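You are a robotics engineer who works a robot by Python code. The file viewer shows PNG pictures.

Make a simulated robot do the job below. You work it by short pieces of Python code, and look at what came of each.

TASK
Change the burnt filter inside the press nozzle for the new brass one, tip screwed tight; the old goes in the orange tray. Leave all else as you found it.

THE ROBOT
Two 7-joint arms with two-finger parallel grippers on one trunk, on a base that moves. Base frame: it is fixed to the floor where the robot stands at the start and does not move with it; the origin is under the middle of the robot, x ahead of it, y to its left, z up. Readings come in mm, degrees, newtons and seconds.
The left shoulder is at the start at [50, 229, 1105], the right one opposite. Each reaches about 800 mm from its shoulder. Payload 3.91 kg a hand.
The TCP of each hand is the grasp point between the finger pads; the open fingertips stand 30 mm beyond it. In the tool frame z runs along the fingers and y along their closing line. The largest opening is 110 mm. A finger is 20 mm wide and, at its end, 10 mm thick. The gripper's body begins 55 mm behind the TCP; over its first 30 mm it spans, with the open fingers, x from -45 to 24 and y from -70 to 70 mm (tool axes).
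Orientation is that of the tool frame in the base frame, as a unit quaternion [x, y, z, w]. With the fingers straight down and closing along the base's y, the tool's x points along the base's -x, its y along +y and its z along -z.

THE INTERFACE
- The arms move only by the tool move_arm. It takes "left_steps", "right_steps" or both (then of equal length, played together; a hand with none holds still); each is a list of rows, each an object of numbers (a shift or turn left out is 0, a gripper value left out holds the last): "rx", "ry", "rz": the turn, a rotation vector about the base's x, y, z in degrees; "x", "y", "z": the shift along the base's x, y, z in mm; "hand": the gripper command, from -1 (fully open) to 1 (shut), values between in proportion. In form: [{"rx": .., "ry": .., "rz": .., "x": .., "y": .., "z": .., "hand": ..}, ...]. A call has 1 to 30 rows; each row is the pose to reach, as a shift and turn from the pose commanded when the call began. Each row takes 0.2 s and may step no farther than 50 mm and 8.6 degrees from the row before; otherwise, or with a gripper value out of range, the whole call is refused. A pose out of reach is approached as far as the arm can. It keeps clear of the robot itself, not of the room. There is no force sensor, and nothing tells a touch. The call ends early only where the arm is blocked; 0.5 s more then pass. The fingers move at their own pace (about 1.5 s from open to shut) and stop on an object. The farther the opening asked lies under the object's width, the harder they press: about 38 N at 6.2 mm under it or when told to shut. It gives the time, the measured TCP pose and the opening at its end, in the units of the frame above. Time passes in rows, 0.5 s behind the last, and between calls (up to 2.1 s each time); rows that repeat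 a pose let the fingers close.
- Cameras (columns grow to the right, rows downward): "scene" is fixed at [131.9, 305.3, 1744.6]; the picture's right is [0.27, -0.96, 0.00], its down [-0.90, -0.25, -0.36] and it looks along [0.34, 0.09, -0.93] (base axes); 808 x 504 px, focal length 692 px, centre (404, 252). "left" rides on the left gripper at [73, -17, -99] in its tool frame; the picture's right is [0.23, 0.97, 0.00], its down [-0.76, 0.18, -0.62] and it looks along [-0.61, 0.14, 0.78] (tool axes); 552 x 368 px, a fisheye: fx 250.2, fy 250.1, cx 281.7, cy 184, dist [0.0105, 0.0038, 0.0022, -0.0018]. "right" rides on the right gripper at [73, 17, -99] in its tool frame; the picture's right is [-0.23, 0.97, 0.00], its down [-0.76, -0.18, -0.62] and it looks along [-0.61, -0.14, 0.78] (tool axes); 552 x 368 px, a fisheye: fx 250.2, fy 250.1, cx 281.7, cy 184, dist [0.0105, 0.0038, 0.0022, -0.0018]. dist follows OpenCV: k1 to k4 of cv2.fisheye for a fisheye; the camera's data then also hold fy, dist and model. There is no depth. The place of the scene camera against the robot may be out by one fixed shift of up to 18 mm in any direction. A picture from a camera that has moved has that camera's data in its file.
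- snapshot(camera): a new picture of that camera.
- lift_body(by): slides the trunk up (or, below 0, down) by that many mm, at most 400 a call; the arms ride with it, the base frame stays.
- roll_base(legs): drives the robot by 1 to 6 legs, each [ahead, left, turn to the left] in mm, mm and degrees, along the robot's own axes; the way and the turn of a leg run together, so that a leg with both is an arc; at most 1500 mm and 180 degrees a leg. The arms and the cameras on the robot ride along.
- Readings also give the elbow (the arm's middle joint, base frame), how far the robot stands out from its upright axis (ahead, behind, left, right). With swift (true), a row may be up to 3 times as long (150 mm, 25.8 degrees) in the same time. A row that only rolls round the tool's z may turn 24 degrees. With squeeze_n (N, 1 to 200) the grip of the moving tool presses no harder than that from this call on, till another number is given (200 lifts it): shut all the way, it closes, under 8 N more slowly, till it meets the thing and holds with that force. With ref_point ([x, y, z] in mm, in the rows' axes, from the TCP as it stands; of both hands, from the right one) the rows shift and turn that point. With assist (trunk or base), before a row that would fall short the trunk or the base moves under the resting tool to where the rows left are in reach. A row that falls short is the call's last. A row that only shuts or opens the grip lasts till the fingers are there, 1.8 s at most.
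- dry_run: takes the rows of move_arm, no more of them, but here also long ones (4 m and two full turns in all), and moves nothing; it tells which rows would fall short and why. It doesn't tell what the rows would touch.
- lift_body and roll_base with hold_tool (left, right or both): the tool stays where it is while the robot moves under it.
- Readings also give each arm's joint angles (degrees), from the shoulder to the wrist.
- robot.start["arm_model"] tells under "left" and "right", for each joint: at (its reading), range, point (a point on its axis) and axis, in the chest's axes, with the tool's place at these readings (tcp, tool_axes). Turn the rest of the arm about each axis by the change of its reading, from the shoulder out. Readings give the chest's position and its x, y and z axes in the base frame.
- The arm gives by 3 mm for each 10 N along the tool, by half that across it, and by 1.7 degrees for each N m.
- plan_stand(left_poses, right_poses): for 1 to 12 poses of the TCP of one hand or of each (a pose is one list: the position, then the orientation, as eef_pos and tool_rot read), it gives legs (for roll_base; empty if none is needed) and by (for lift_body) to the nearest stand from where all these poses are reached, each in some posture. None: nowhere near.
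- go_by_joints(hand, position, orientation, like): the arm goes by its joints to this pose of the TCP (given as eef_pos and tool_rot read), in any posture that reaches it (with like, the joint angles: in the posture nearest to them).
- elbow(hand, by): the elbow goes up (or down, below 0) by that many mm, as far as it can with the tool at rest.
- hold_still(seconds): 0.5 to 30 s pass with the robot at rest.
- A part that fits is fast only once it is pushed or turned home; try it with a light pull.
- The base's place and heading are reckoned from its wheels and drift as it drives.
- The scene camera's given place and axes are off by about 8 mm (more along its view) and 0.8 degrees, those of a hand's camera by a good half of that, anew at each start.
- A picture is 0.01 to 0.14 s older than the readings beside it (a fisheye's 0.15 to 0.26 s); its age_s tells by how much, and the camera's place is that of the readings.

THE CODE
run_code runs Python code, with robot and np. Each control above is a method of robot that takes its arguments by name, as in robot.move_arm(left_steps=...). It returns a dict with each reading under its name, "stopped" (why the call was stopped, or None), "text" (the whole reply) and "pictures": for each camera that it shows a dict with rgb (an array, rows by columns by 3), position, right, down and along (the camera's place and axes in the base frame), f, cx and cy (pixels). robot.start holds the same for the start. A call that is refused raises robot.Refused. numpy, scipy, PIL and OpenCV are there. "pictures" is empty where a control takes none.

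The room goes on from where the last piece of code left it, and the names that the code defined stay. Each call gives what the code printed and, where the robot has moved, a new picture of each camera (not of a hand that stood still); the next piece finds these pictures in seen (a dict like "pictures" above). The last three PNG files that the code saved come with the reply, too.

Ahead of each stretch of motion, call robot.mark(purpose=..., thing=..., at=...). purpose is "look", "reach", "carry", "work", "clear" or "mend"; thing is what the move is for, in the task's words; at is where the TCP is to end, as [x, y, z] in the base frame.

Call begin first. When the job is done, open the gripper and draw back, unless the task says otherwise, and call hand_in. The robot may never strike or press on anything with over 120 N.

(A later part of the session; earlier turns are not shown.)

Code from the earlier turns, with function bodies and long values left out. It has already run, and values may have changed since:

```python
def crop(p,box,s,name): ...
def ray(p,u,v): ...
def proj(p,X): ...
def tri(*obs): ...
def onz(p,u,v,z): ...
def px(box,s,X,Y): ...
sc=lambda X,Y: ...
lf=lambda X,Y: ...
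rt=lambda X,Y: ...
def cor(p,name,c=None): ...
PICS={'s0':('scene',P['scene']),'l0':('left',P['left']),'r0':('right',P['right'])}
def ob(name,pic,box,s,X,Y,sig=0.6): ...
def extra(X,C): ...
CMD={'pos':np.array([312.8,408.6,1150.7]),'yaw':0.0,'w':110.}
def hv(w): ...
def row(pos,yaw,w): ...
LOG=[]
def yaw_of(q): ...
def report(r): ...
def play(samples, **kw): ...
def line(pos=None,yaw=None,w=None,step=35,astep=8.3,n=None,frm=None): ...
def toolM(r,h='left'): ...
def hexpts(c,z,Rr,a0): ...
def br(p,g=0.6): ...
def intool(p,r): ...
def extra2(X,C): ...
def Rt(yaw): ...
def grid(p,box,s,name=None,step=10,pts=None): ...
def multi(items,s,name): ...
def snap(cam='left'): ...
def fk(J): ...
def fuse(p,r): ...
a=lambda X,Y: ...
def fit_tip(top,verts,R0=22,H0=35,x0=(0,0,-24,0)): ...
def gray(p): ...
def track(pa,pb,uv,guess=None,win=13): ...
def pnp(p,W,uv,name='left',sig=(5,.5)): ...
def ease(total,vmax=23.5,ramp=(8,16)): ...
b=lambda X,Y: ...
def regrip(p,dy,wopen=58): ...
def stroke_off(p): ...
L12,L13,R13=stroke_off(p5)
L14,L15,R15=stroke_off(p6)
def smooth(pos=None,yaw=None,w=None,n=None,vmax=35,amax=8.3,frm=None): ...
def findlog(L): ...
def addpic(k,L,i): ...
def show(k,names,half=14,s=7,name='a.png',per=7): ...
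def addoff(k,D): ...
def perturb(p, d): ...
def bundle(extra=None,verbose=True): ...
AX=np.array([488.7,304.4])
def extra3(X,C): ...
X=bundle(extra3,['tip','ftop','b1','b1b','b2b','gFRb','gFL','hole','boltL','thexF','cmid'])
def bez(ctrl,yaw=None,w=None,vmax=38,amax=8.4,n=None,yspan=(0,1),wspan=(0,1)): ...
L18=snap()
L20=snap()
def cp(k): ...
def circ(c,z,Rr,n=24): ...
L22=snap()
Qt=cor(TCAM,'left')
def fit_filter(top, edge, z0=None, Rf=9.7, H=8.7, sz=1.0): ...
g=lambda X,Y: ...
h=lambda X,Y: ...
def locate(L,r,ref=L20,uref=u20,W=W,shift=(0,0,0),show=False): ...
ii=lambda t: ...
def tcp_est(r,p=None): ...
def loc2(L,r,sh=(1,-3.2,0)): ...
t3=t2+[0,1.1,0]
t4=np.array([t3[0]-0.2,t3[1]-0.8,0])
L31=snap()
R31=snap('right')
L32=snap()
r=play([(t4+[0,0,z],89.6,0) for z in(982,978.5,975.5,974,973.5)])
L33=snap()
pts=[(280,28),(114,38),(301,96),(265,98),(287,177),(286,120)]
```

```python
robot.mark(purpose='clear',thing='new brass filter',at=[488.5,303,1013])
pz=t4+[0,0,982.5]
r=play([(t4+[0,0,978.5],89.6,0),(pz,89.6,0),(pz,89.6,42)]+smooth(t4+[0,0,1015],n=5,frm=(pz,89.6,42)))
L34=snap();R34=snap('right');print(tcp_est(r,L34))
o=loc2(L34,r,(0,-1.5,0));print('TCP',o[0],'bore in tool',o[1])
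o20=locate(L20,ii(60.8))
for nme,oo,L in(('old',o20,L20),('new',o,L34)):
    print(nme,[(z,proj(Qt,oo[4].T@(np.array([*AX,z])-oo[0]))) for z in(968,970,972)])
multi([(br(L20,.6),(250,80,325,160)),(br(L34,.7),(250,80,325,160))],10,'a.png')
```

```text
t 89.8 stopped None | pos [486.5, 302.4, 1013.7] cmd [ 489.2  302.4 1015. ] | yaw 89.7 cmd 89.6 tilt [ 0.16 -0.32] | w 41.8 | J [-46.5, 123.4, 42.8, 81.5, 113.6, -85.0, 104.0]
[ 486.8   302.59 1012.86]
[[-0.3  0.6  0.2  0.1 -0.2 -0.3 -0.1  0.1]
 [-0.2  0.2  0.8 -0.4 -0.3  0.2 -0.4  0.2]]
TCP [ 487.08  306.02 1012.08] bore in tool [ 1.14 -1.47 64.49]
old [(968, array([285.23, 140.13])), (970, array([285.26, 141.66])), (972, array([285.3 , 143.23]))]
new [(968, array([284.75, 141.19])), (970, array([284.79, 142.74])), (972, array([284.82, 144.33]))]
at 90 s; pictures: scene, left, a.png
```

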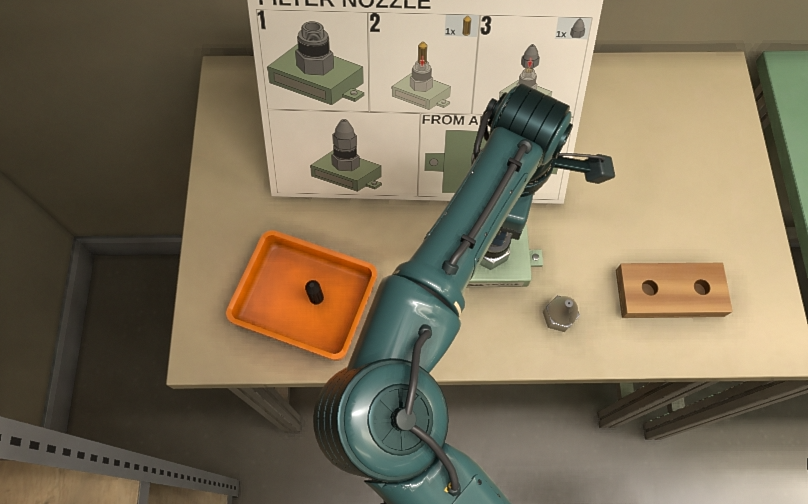

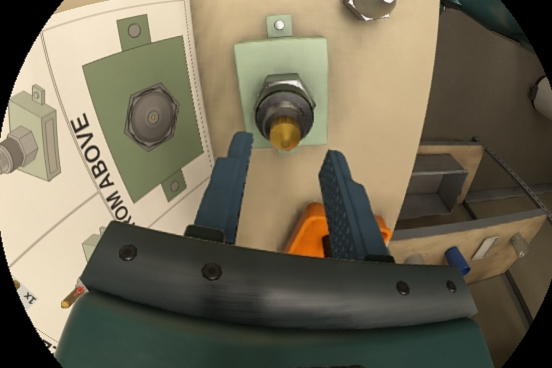

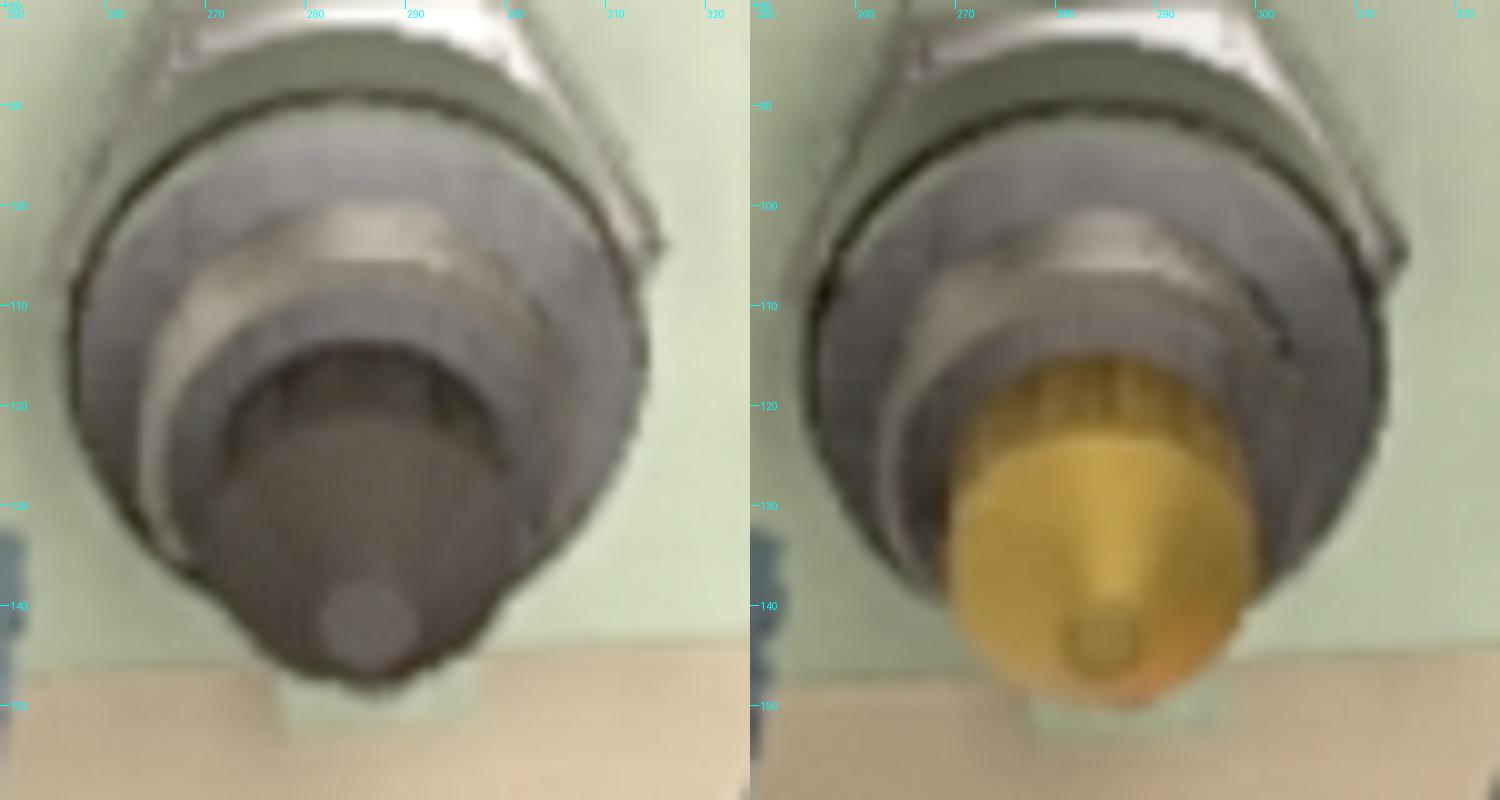

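```python
robot.mark(purpose='reach',thing='nozzle tip',at=[435,187,884])
sm=bez([[465,245,1035],[437,186.6,1020],[437,186.6,975],[437,186.6,923]],89.7,60,wspan=(0,.6))+[([437,186.6,921.5],89.7,60)]
for s in sm: print(np.round(s[0]),end=' | ')
d=robot.dry_run(left_steps=[row(*s) for s in sm])['text'];print(d)
assert 'every row' in d
r=play(sm)
L35=snap();print(tcp_est(r,L35))
pts=proj(Qt,np.vstack([hexpts([-2,0.2],z+35.5,22.9,0) for z in(11.5,36.5)]+[[-2,0.2,-24.9+35.5]]))
grid(br(L35,.8),(230,80,350,200),9,'a.png',pts=pts)
```

```text
[ 486.  295. 1017.] | [ 477.  275. 1022.] | [ 465.  246. 1022.] | [ 450.  215. 1011.] | [440. 194. 984.] | [437. 187. 954.] | [437. 187. 931.] | [437. 187. 923.] | [437. 187. 922.] | every row is in reach
t 92.1 stopped None | pos [437.8, 187.6, 919.6] cmd [437.  186.6 921.5] | yaw 90.2 cmd 89.7 tilt [ 0.32 -0.16] | w 59.9 | J [-52.1, 125.0, 41.2, 107.3, 105.9, -68.9, 130.4]
[437.5  187.4  918.51]
at 92 s; pictures: scene, left, a.png
```

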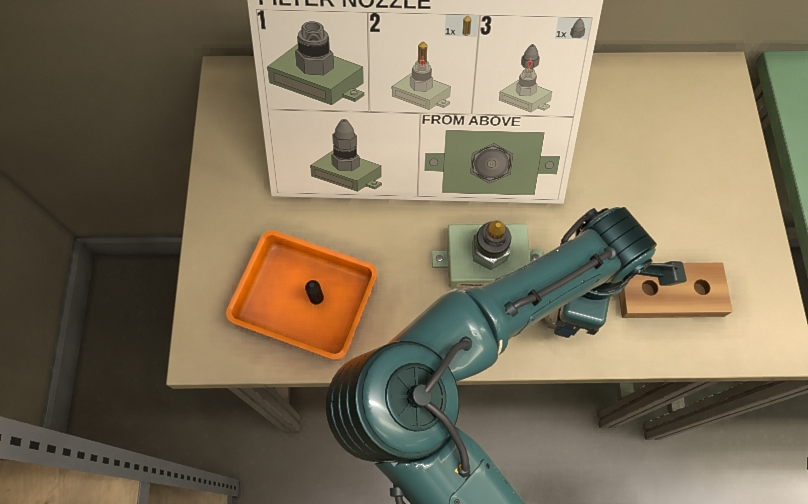

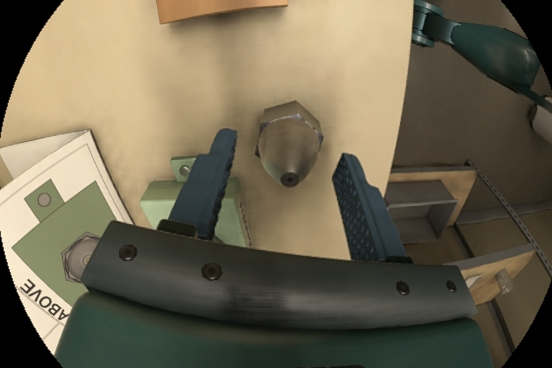

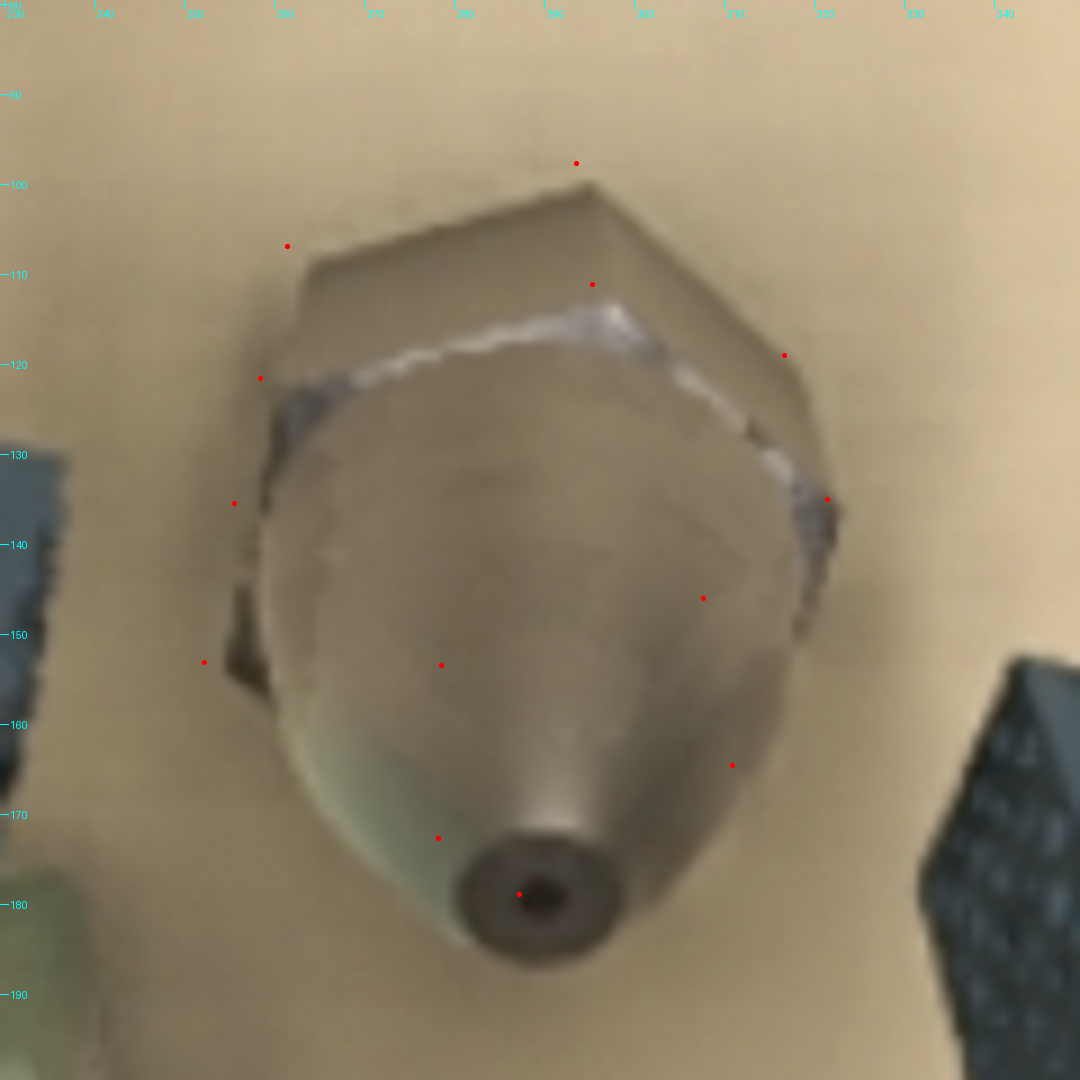

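```python
g=lambda X,Y:np.array(px((230,80),9,X,Y))
ft,res=fit_tip(g(541,896),[(0,g(613,303)),(1,g(843,510)),(5,g(280,390)),(4,g(224,668))],22.9,36.4,x0=(0,0,10,0));print(ft,res)
M=Rt(90);d=M@np.array([ft[0]+0.7,ft[1]-0.2,0]);print(d)
assert np.linalg.norm(d)<6
pk=np.array([CMD['pos'][0]+d[0],CMD['pos'][1]+d[1],886.3])
sm=bez([[pk[0],pk[1],910],pk+[0,0,1]],89.6,52,n=4)+[(pk,89.6,50),(pk,89.6,0)]
r=play(sm)
L36=snap();print(tcp_est(r,L36))
multi([(br(L18,.8),(230,80,350,250)),(br(L36,.8),(230,80,350,250))],6,'a.png')
```

```text
[-3.21  1.79 12.37  0.27 22.9  35.98] [-0.06  0.09 -0.16 -0.39 -0.16  0.18  0.37 -0.05  0.03  0.18  0.01 -0.21]
[-1.59  2.51  0.  ]
t 94.1 stopped None | pos [436.3, 189.2, 884.5] cmd [435.41 189.11 886.3 ] | yaw 89.8 cmd 89.6 tilt [ 0.16 -0.16] | w 39.6 | J [-53.8, 127.0, 36.1, 107.3, 104.9, -62.3, 130.3]
[434.96 189.16 883.89]
at 94 s; pictures: scene, left, a.png
```

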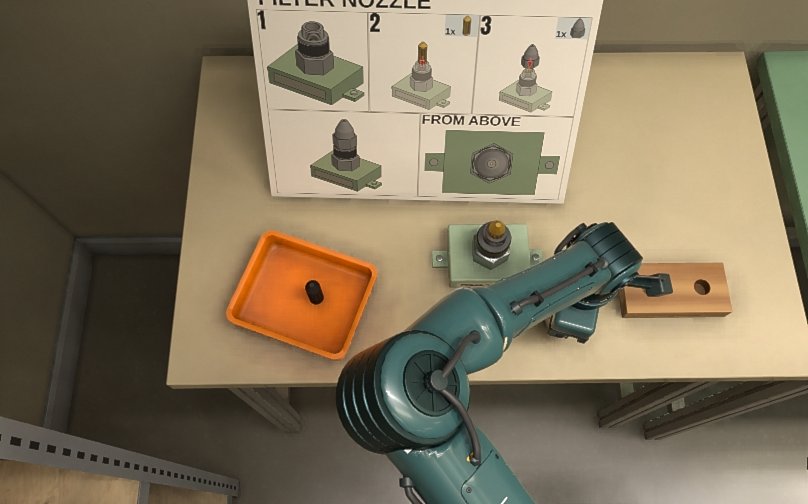

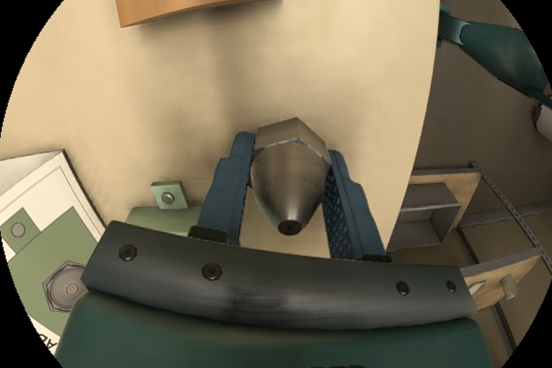

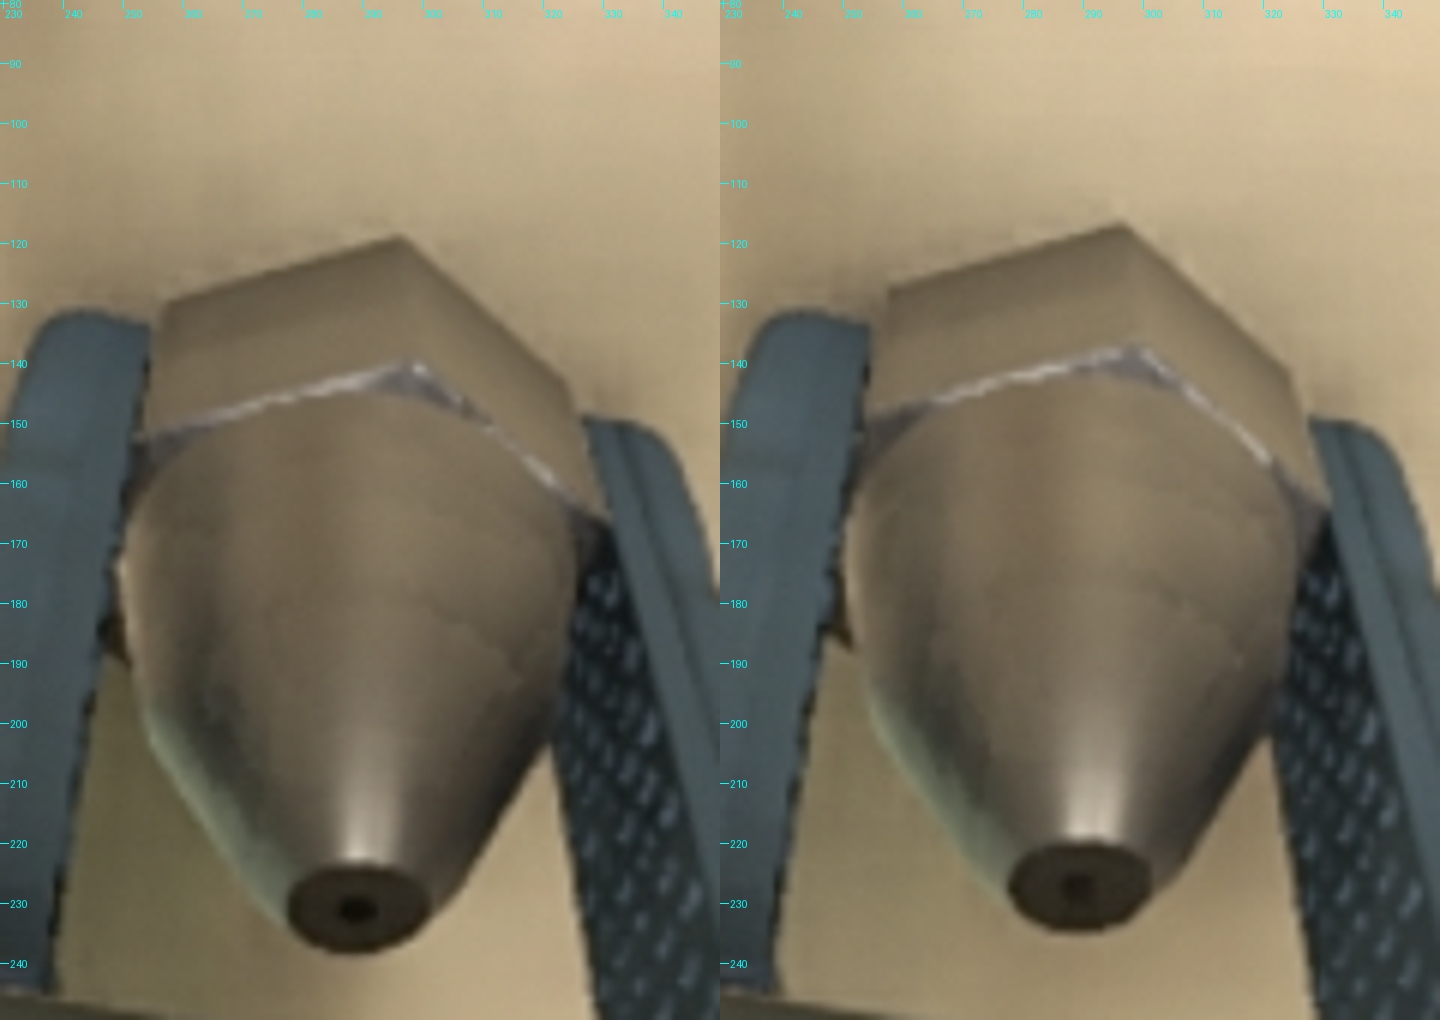

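```python
robot.mark(purpose='carry',thing='nozzle tip',at=[489,302.5,978])
h0=np.array([490.2,302.0,1020.]);YS=146.4
sm=bez([[pk[0],pk[1],975],[pk[0]+5,pk[1]+10,1060],[482,285,1045],h0+[0,0,1.5]],YS,0,yspan=(.15,.95),vmax=36)+[(h0+[0,0,.4],YS,0),(h0,YS,0)]
for s in sm: print(np.round(s[0]),round(s[1]),end=' | ')
d=robot.dry_run(left_steps=[row(*s) for s in sm]+[row([490.2,302,978],YS,0),row([490.2,302,978],0,0),row([490.2,302,978],-178.6,0)])['text'];print(d)
assert 'every row' in d
r=play(sm)
L37=snap();R37=snap('right');print(tcp_est(r,L37))
addpic('l37',L37,len(LOG)-1);PICS['l37'][1]['position']=PICS['l37'][1]['position']+[0,1.8,0]
show('l37',['boltR','gBR','gFR','gBL','cmid','cg1','cg2','cl','cg3','cx2'],12,10,'b.png',6)
multi([(br(L37,.7),(240,60,340,170)),(br(R37,.8),(505,155,552,215))],9,'a.png')
```

```text
[435. 189. 892.] 90 | [436. 189. 907.] 91 | [436. 191. 930.] 96 | [438. 194. 958.] 102 | [442. 202. 988.] 110 | [ 449.  218. 1015.] 118 | [ 461.  241. 1033.] 126 | [ 473.  266. 1037.] 133 | [ 483.  286. 1033.] 140 | [ 488.  298. 1025.] 145 | [ 490.  302. 1022.] 146 | [ 490.  302. 1020.] 146 | [ 490.  302. 1020.] 146 | every row is in reach
t 96.9 stopped None | pos [487.0, 302.8, 1018.5] cmd [ 490.2  302.  1020. ] | yaw 146.6 cmd 146.4 tilt [0.07 0.22] | w 39.6 | J [-41.1, 127.3, 33.3, 81.5, 119.1, -81.3, 159.0]
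[ 486.95  303.21 1017.66]
at 97 s; pictures: scene, left, b.png, a.png
```

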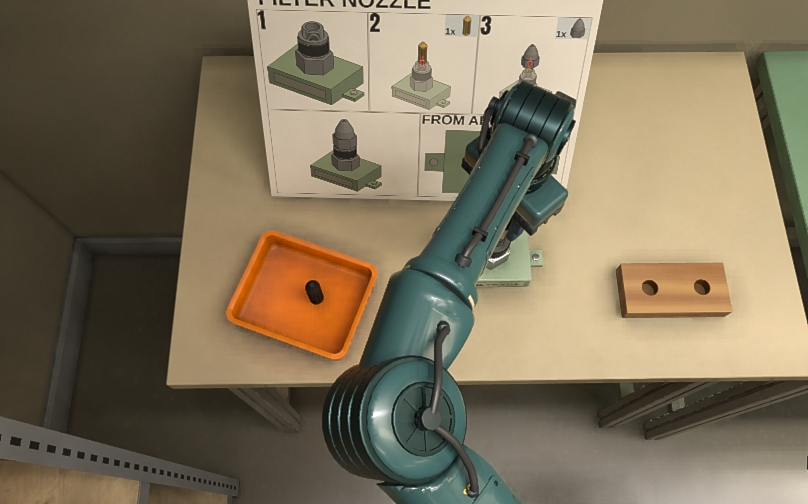

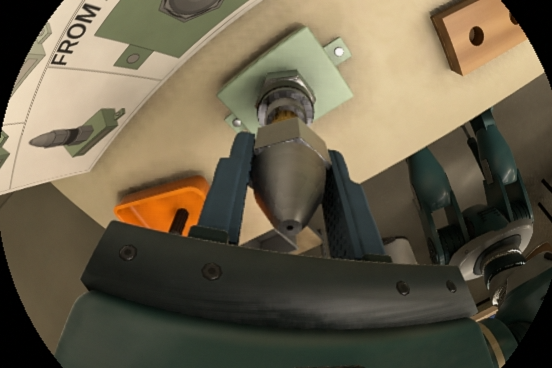

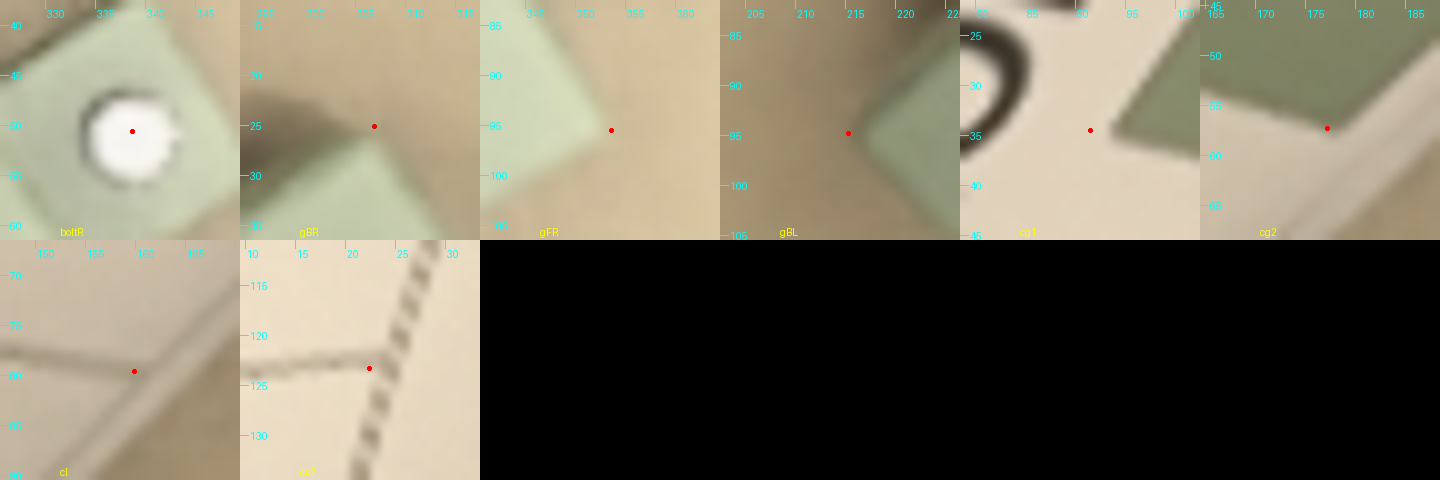

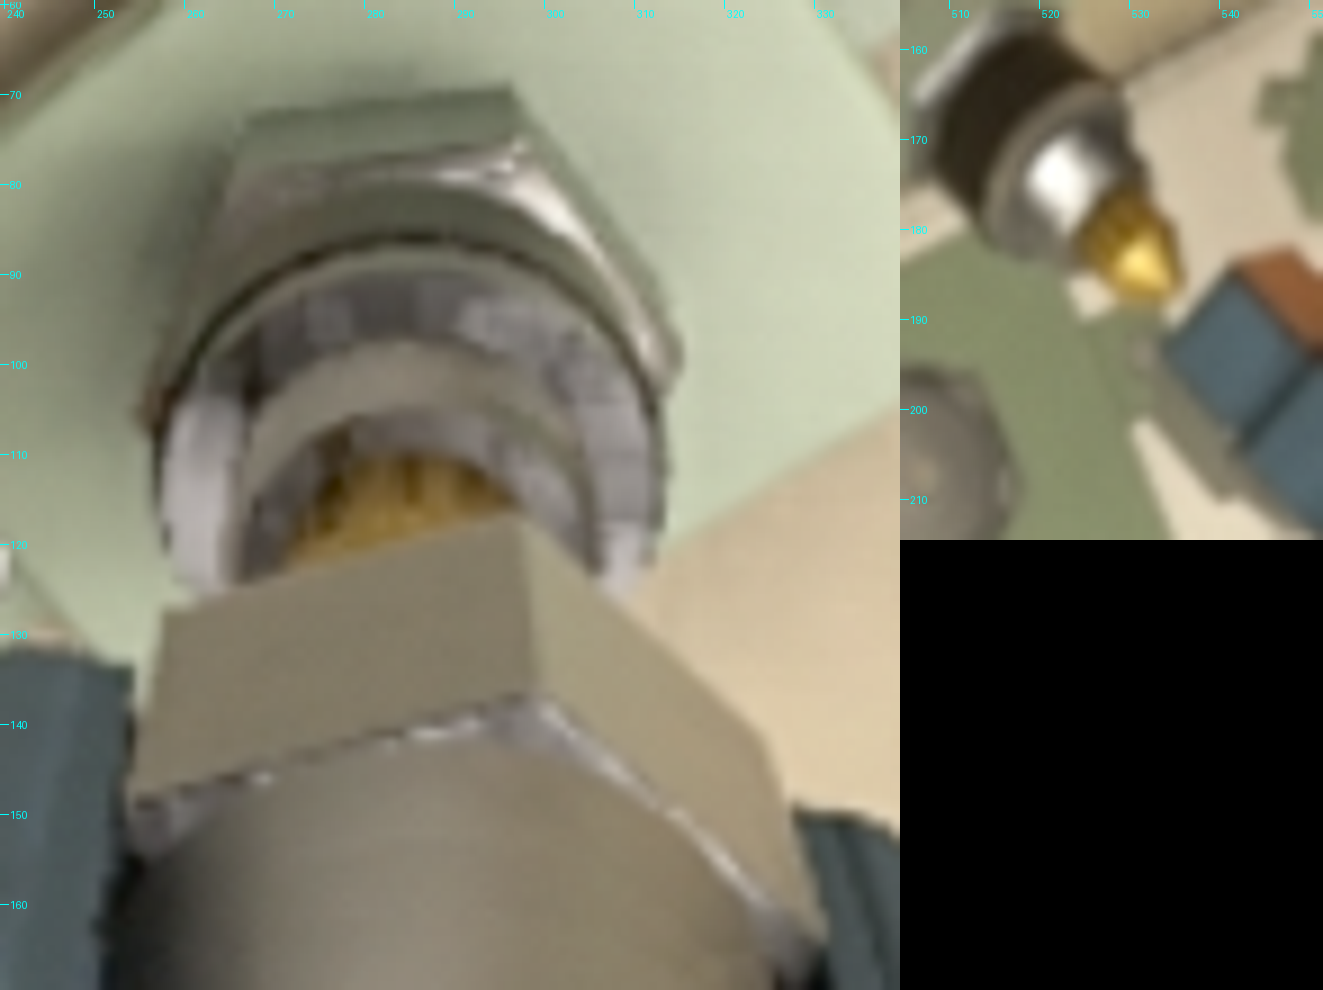

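```python
def locoff(k,D):
    Q=cp(k);Wk=np.array([X[n] for n in D]);u=proj(Q,Wk)+np.array(list(D.values()))/10
    q,T,x,e=pnp(PICS[k][1],Wk,u,sig=(5,.2))
    M=np.stack([q[k] for k in('right','down','along')],1)@np.stack([Qt[k] for k in('right','down','along')],0)
    print('TCP',T,'axis in tool',M.T@(np.array([*AX,947.6])-T),x,e,'tilt',np.degrees(M[:2,2]));return T,M
T,M=locoff('l37',{'boltR':(-3,5),'gBR':(2,3),'gFR':(-3,2),'gBL':(8,4),'cg1':(18,6),'cg2':(9,9),'cl':(14,0),'cx2':(19,-10)})
ax=M.T@(np.array([*AX,947.6])-T)
pts=proj(Qt,np.vstack([circ(ax[:2],ax[2],10.3),circ(ax[:2],ax[2]+16.1,21.5)]))
grid(br(L37,.7),(250,75,325,130),14,'a.png',pts=pts)
b=lambda X,Y:np.array(px((230,80),6,X-720,Y))
print(fit_tip(b(1078,885),[(0,b(1136,346)),(1,b(1329,509)),(5,b(864,416))],22.9,36.4)[0])
```

```text
TCP [ 487.15  304.55 1019.51] axis in tool [ 1.55 -0.49 71.91] [ 0.52 -0.29  1.67  0.09 -0.1  -0.01] 0.19451700759123303 tilt [-0.01  0.24]
[ -1.6    0.37 -22.53  -0.15  22.9   36.06]
at 97 s; pictures: a.png
```

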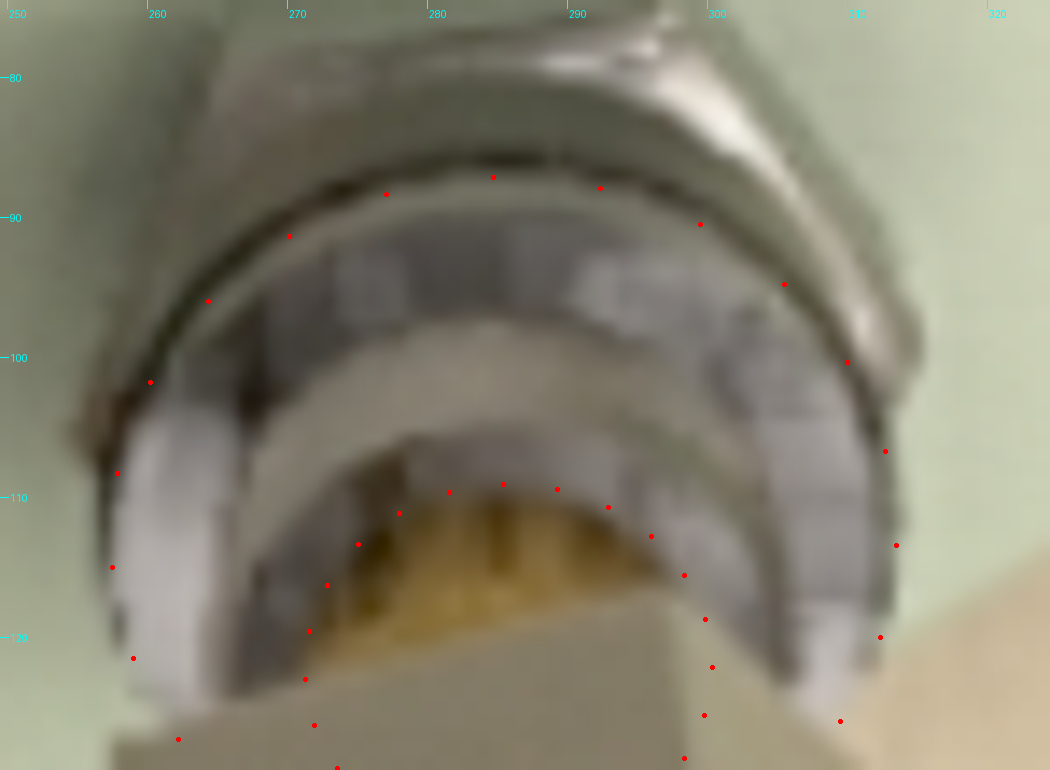

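```python
h1=np.array([492.3,301.2,990.])
r=play([([491.8,301.4,1015],YS,0),([492.3,301.2,1006],YS,0),([492.3,301.2,997],YS,0),(h1+[0,0,1.5],YS,0),(h1,YS,0)])
L38=snap();R38=snap('right');print(tcp_est(r,L38))
addpic('l38',L38,len(LOG)-1);PICS['l38'][1]['position']=PICS['l38'][1]['position']+[0,1.8,0]
show('l38',['boltR','gBR','gFR','gBL','cg1','cg2','cl','cx2'],12,10,'b.png',6)
multi([(br(L15,.7),(245,75,335,150)),(br(L38,.7),(245,75,335,150))],8,'a.png')
```

```text
t 98.2 stopped None | pos [491.3, 301.1, 988.7] cmd [492.3 301.2 990. ] | yaw 146.5 cmd 146.4 tilt [0.07 0.22] | w 39.6 | J [-44.3, 127.4, 32.7, 82.2, 118.5, -77.3, 159.5]
[491.52 301.18 988.6 ]
at 98 s; pictures: scene, left, b.png, a.png
```

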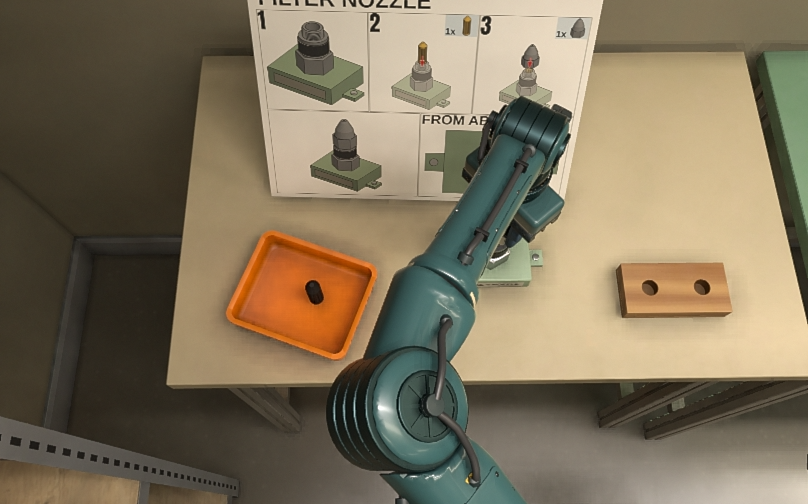

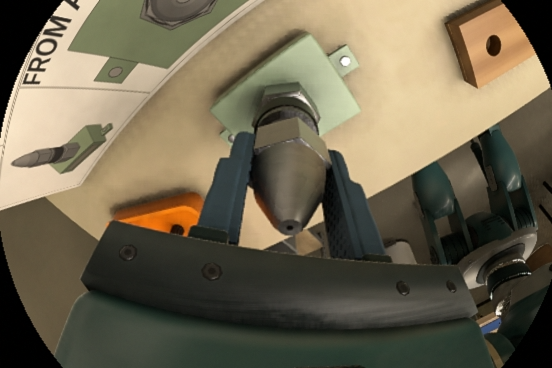

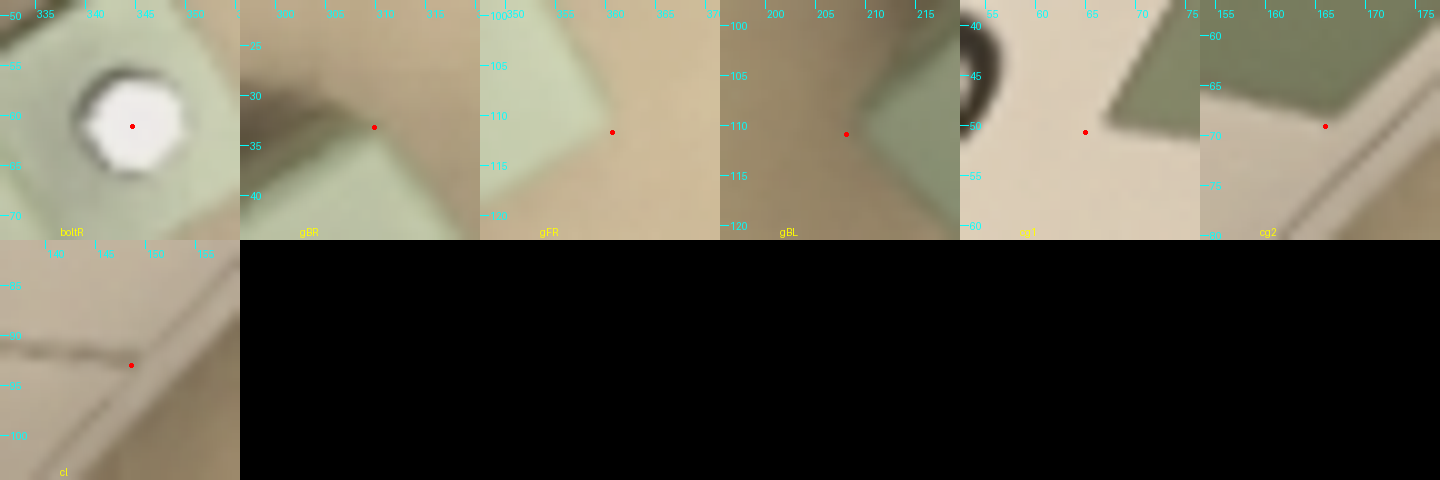

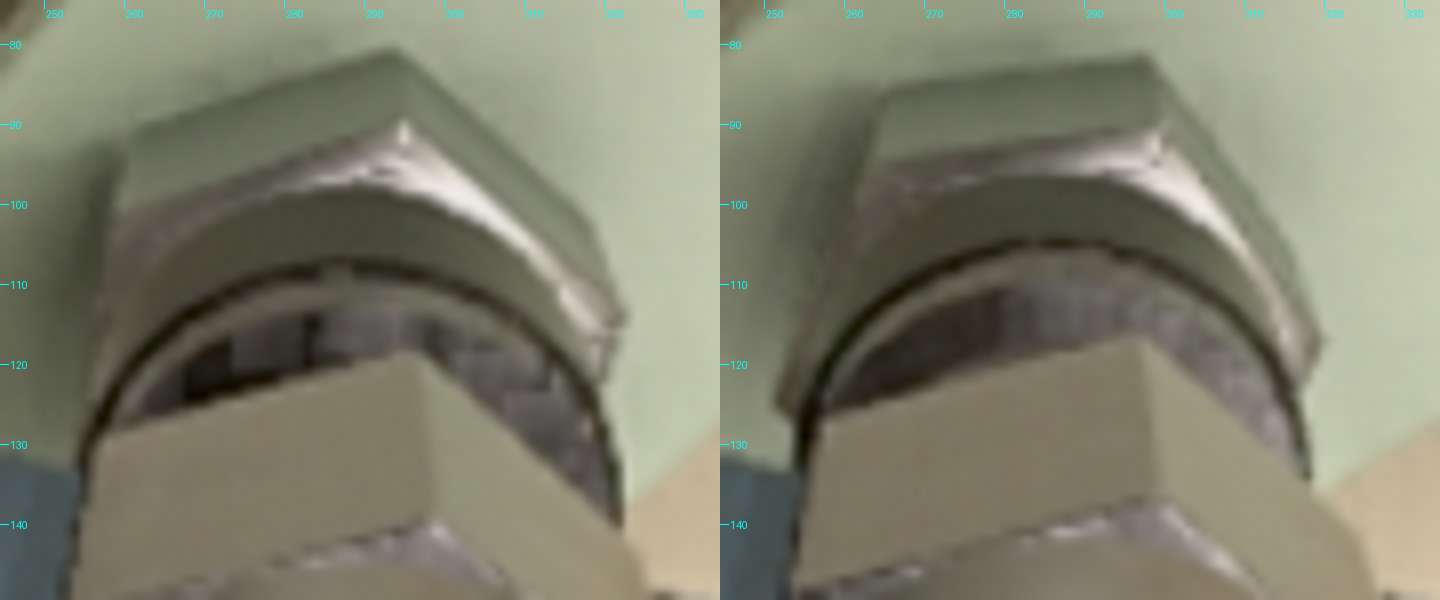

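```python
T,M=locoff('l38',{'boltR':(-3,-3),'gBR':(1,0),'gFR':(2,-3),'gBL':(8,-4),'cg1':(13,-6),'cg2':(9,-6),'cl':(14,-7)})
ax=M.T@(np.array([*AX,947.6])-T)
pts=proj(Qt,np.vstack([circ(ax[:2],ax[2]+16.1,21.5)]))
grid(br(L38,.7),(250,85,325,140),14,'a.png',pts=pts)
```

```text
TCP [491.38 302.81 989.79] axis in tool [-3.    0.31 42.2 ] [ 0.06  0.1   1.12  0.09 -0.01  0.01] 0.1850395276278977 tilt [0.   0.27]
at 98 s; pictures: a.png
```

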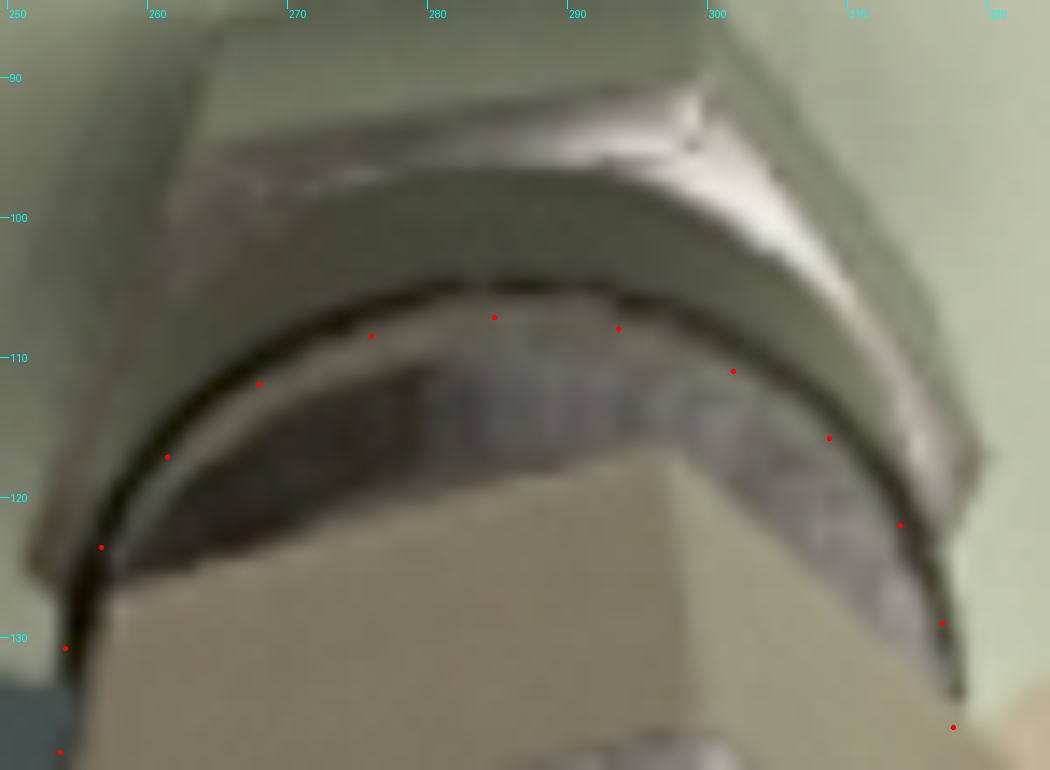

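```python
h2=np.array([490.6,302.2,0])
r=play([(h2+[0,0,z],YS,0) for z in(989,986.5,983.5,980.5,978.5,977.5)])
L39=snap();R39=snap('right');print(tcp_est(r,L39))
multi([(br(L13,.7),(245,75,335,170)),(br(L39,.7),(245,75,335,170))],8,'a.png')
grid(br(R39,.8),(500,150,552,210),14,'b.png')
```

```text
t 99.6 stopped None | pos [489.0, 302.9, 977.9] cmd [490.6 302.2 977.5] | yaw 146.6 cmd 146.4 tilt [0.03 0.11] | w 39.6 | J [-45.3, 126.8, 32.2, 82.8, 117.9, -75.9, 159.6]
[489.33 302.65 976.61]
at 100 s; pictures: scene, left, a.png, b.png
```

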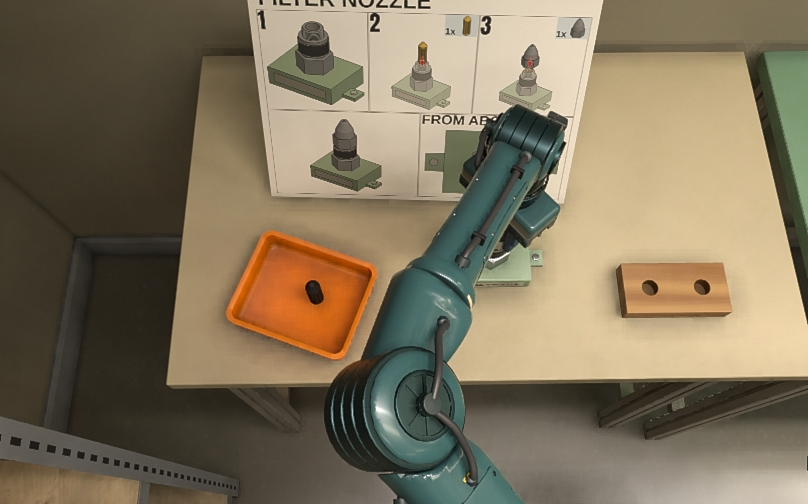

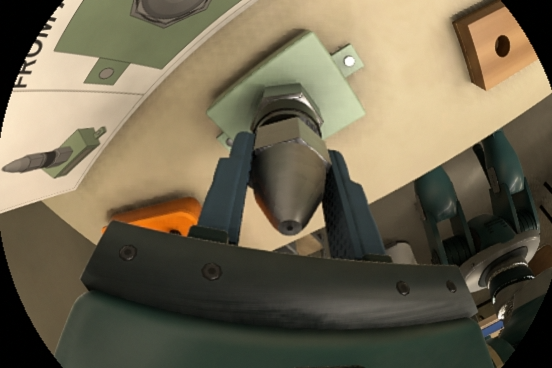

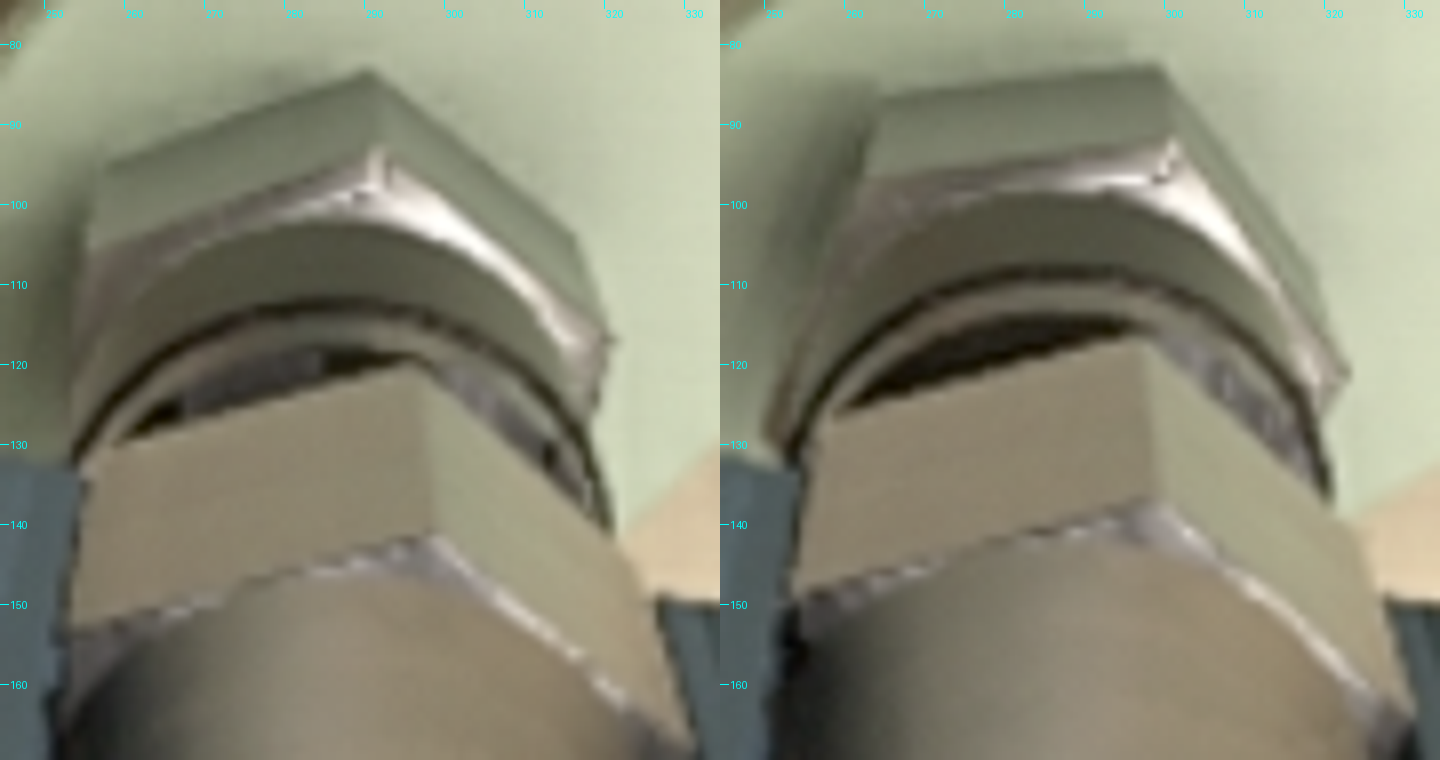

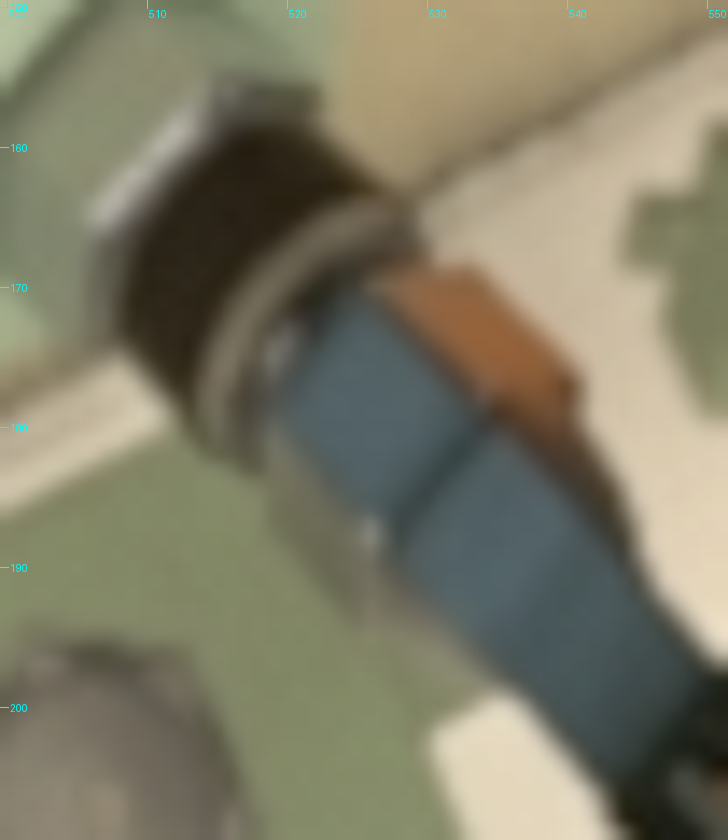

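```python
robot.mark(purpose='work',thing='nozzle tip (screw on)',at=[489,302.7,975])
def stroke_on(xy,z0,total,dz=1.6,pre=1.8,tail=(5,1.5)):
    y=CMD['yaw'];P=lambda z:np.array([xy[0],xy[1],z])
    sm=[(P(z0-pre*.6),y-3,0),(P(z0-pre),y-11,0)];a=11
    rest=total-11-8-sum(tail)-2*13;n=int(np.ceil(rest/2/19));st=rest/2/n
    for d in [13]+[st]*n: a+=d;sm.append((P(z0-pre),y-a,0))
    a+=8;sm.append((P(z0-pre-dz*.7),y-a,0))
    for d in [st]*n+[13]: a+=d;sm.append((P(z0-pre-dz*.7),y-a,0))
    for d in tail: a+=d;sm.append((P(z0-pre-dz*.7),y-a,0))
    return play(sm)
r=stroke_on(h2,977.7,325)
L40=snap();R40=snap('right');print(tcp_est(r,L40))
multi([(br(L39,.7),(245,75,335,170)),(br(L40,.7),(245,75,335,170))],8,'a.png')
multi([(br(R39,.8),(500,150,552,210)),(br(R40,.8),(500,150,552,210))],13,'b.png')
```

```text
t 104.5 stopped None | pos [488.0, 303.0, 975.7] cmd [490.6  302.2  974.78] | yaw -178.4 cmd -178.6 tilt [-0.12  0.11] | w 39.6 | J [-52.5, 121.8, 45.6, 82.7, 110.2, -81.9, -162.8]
[488.69 303.15 975.36]
at 104 s; pictures: scene, left, a.png, b.png
```

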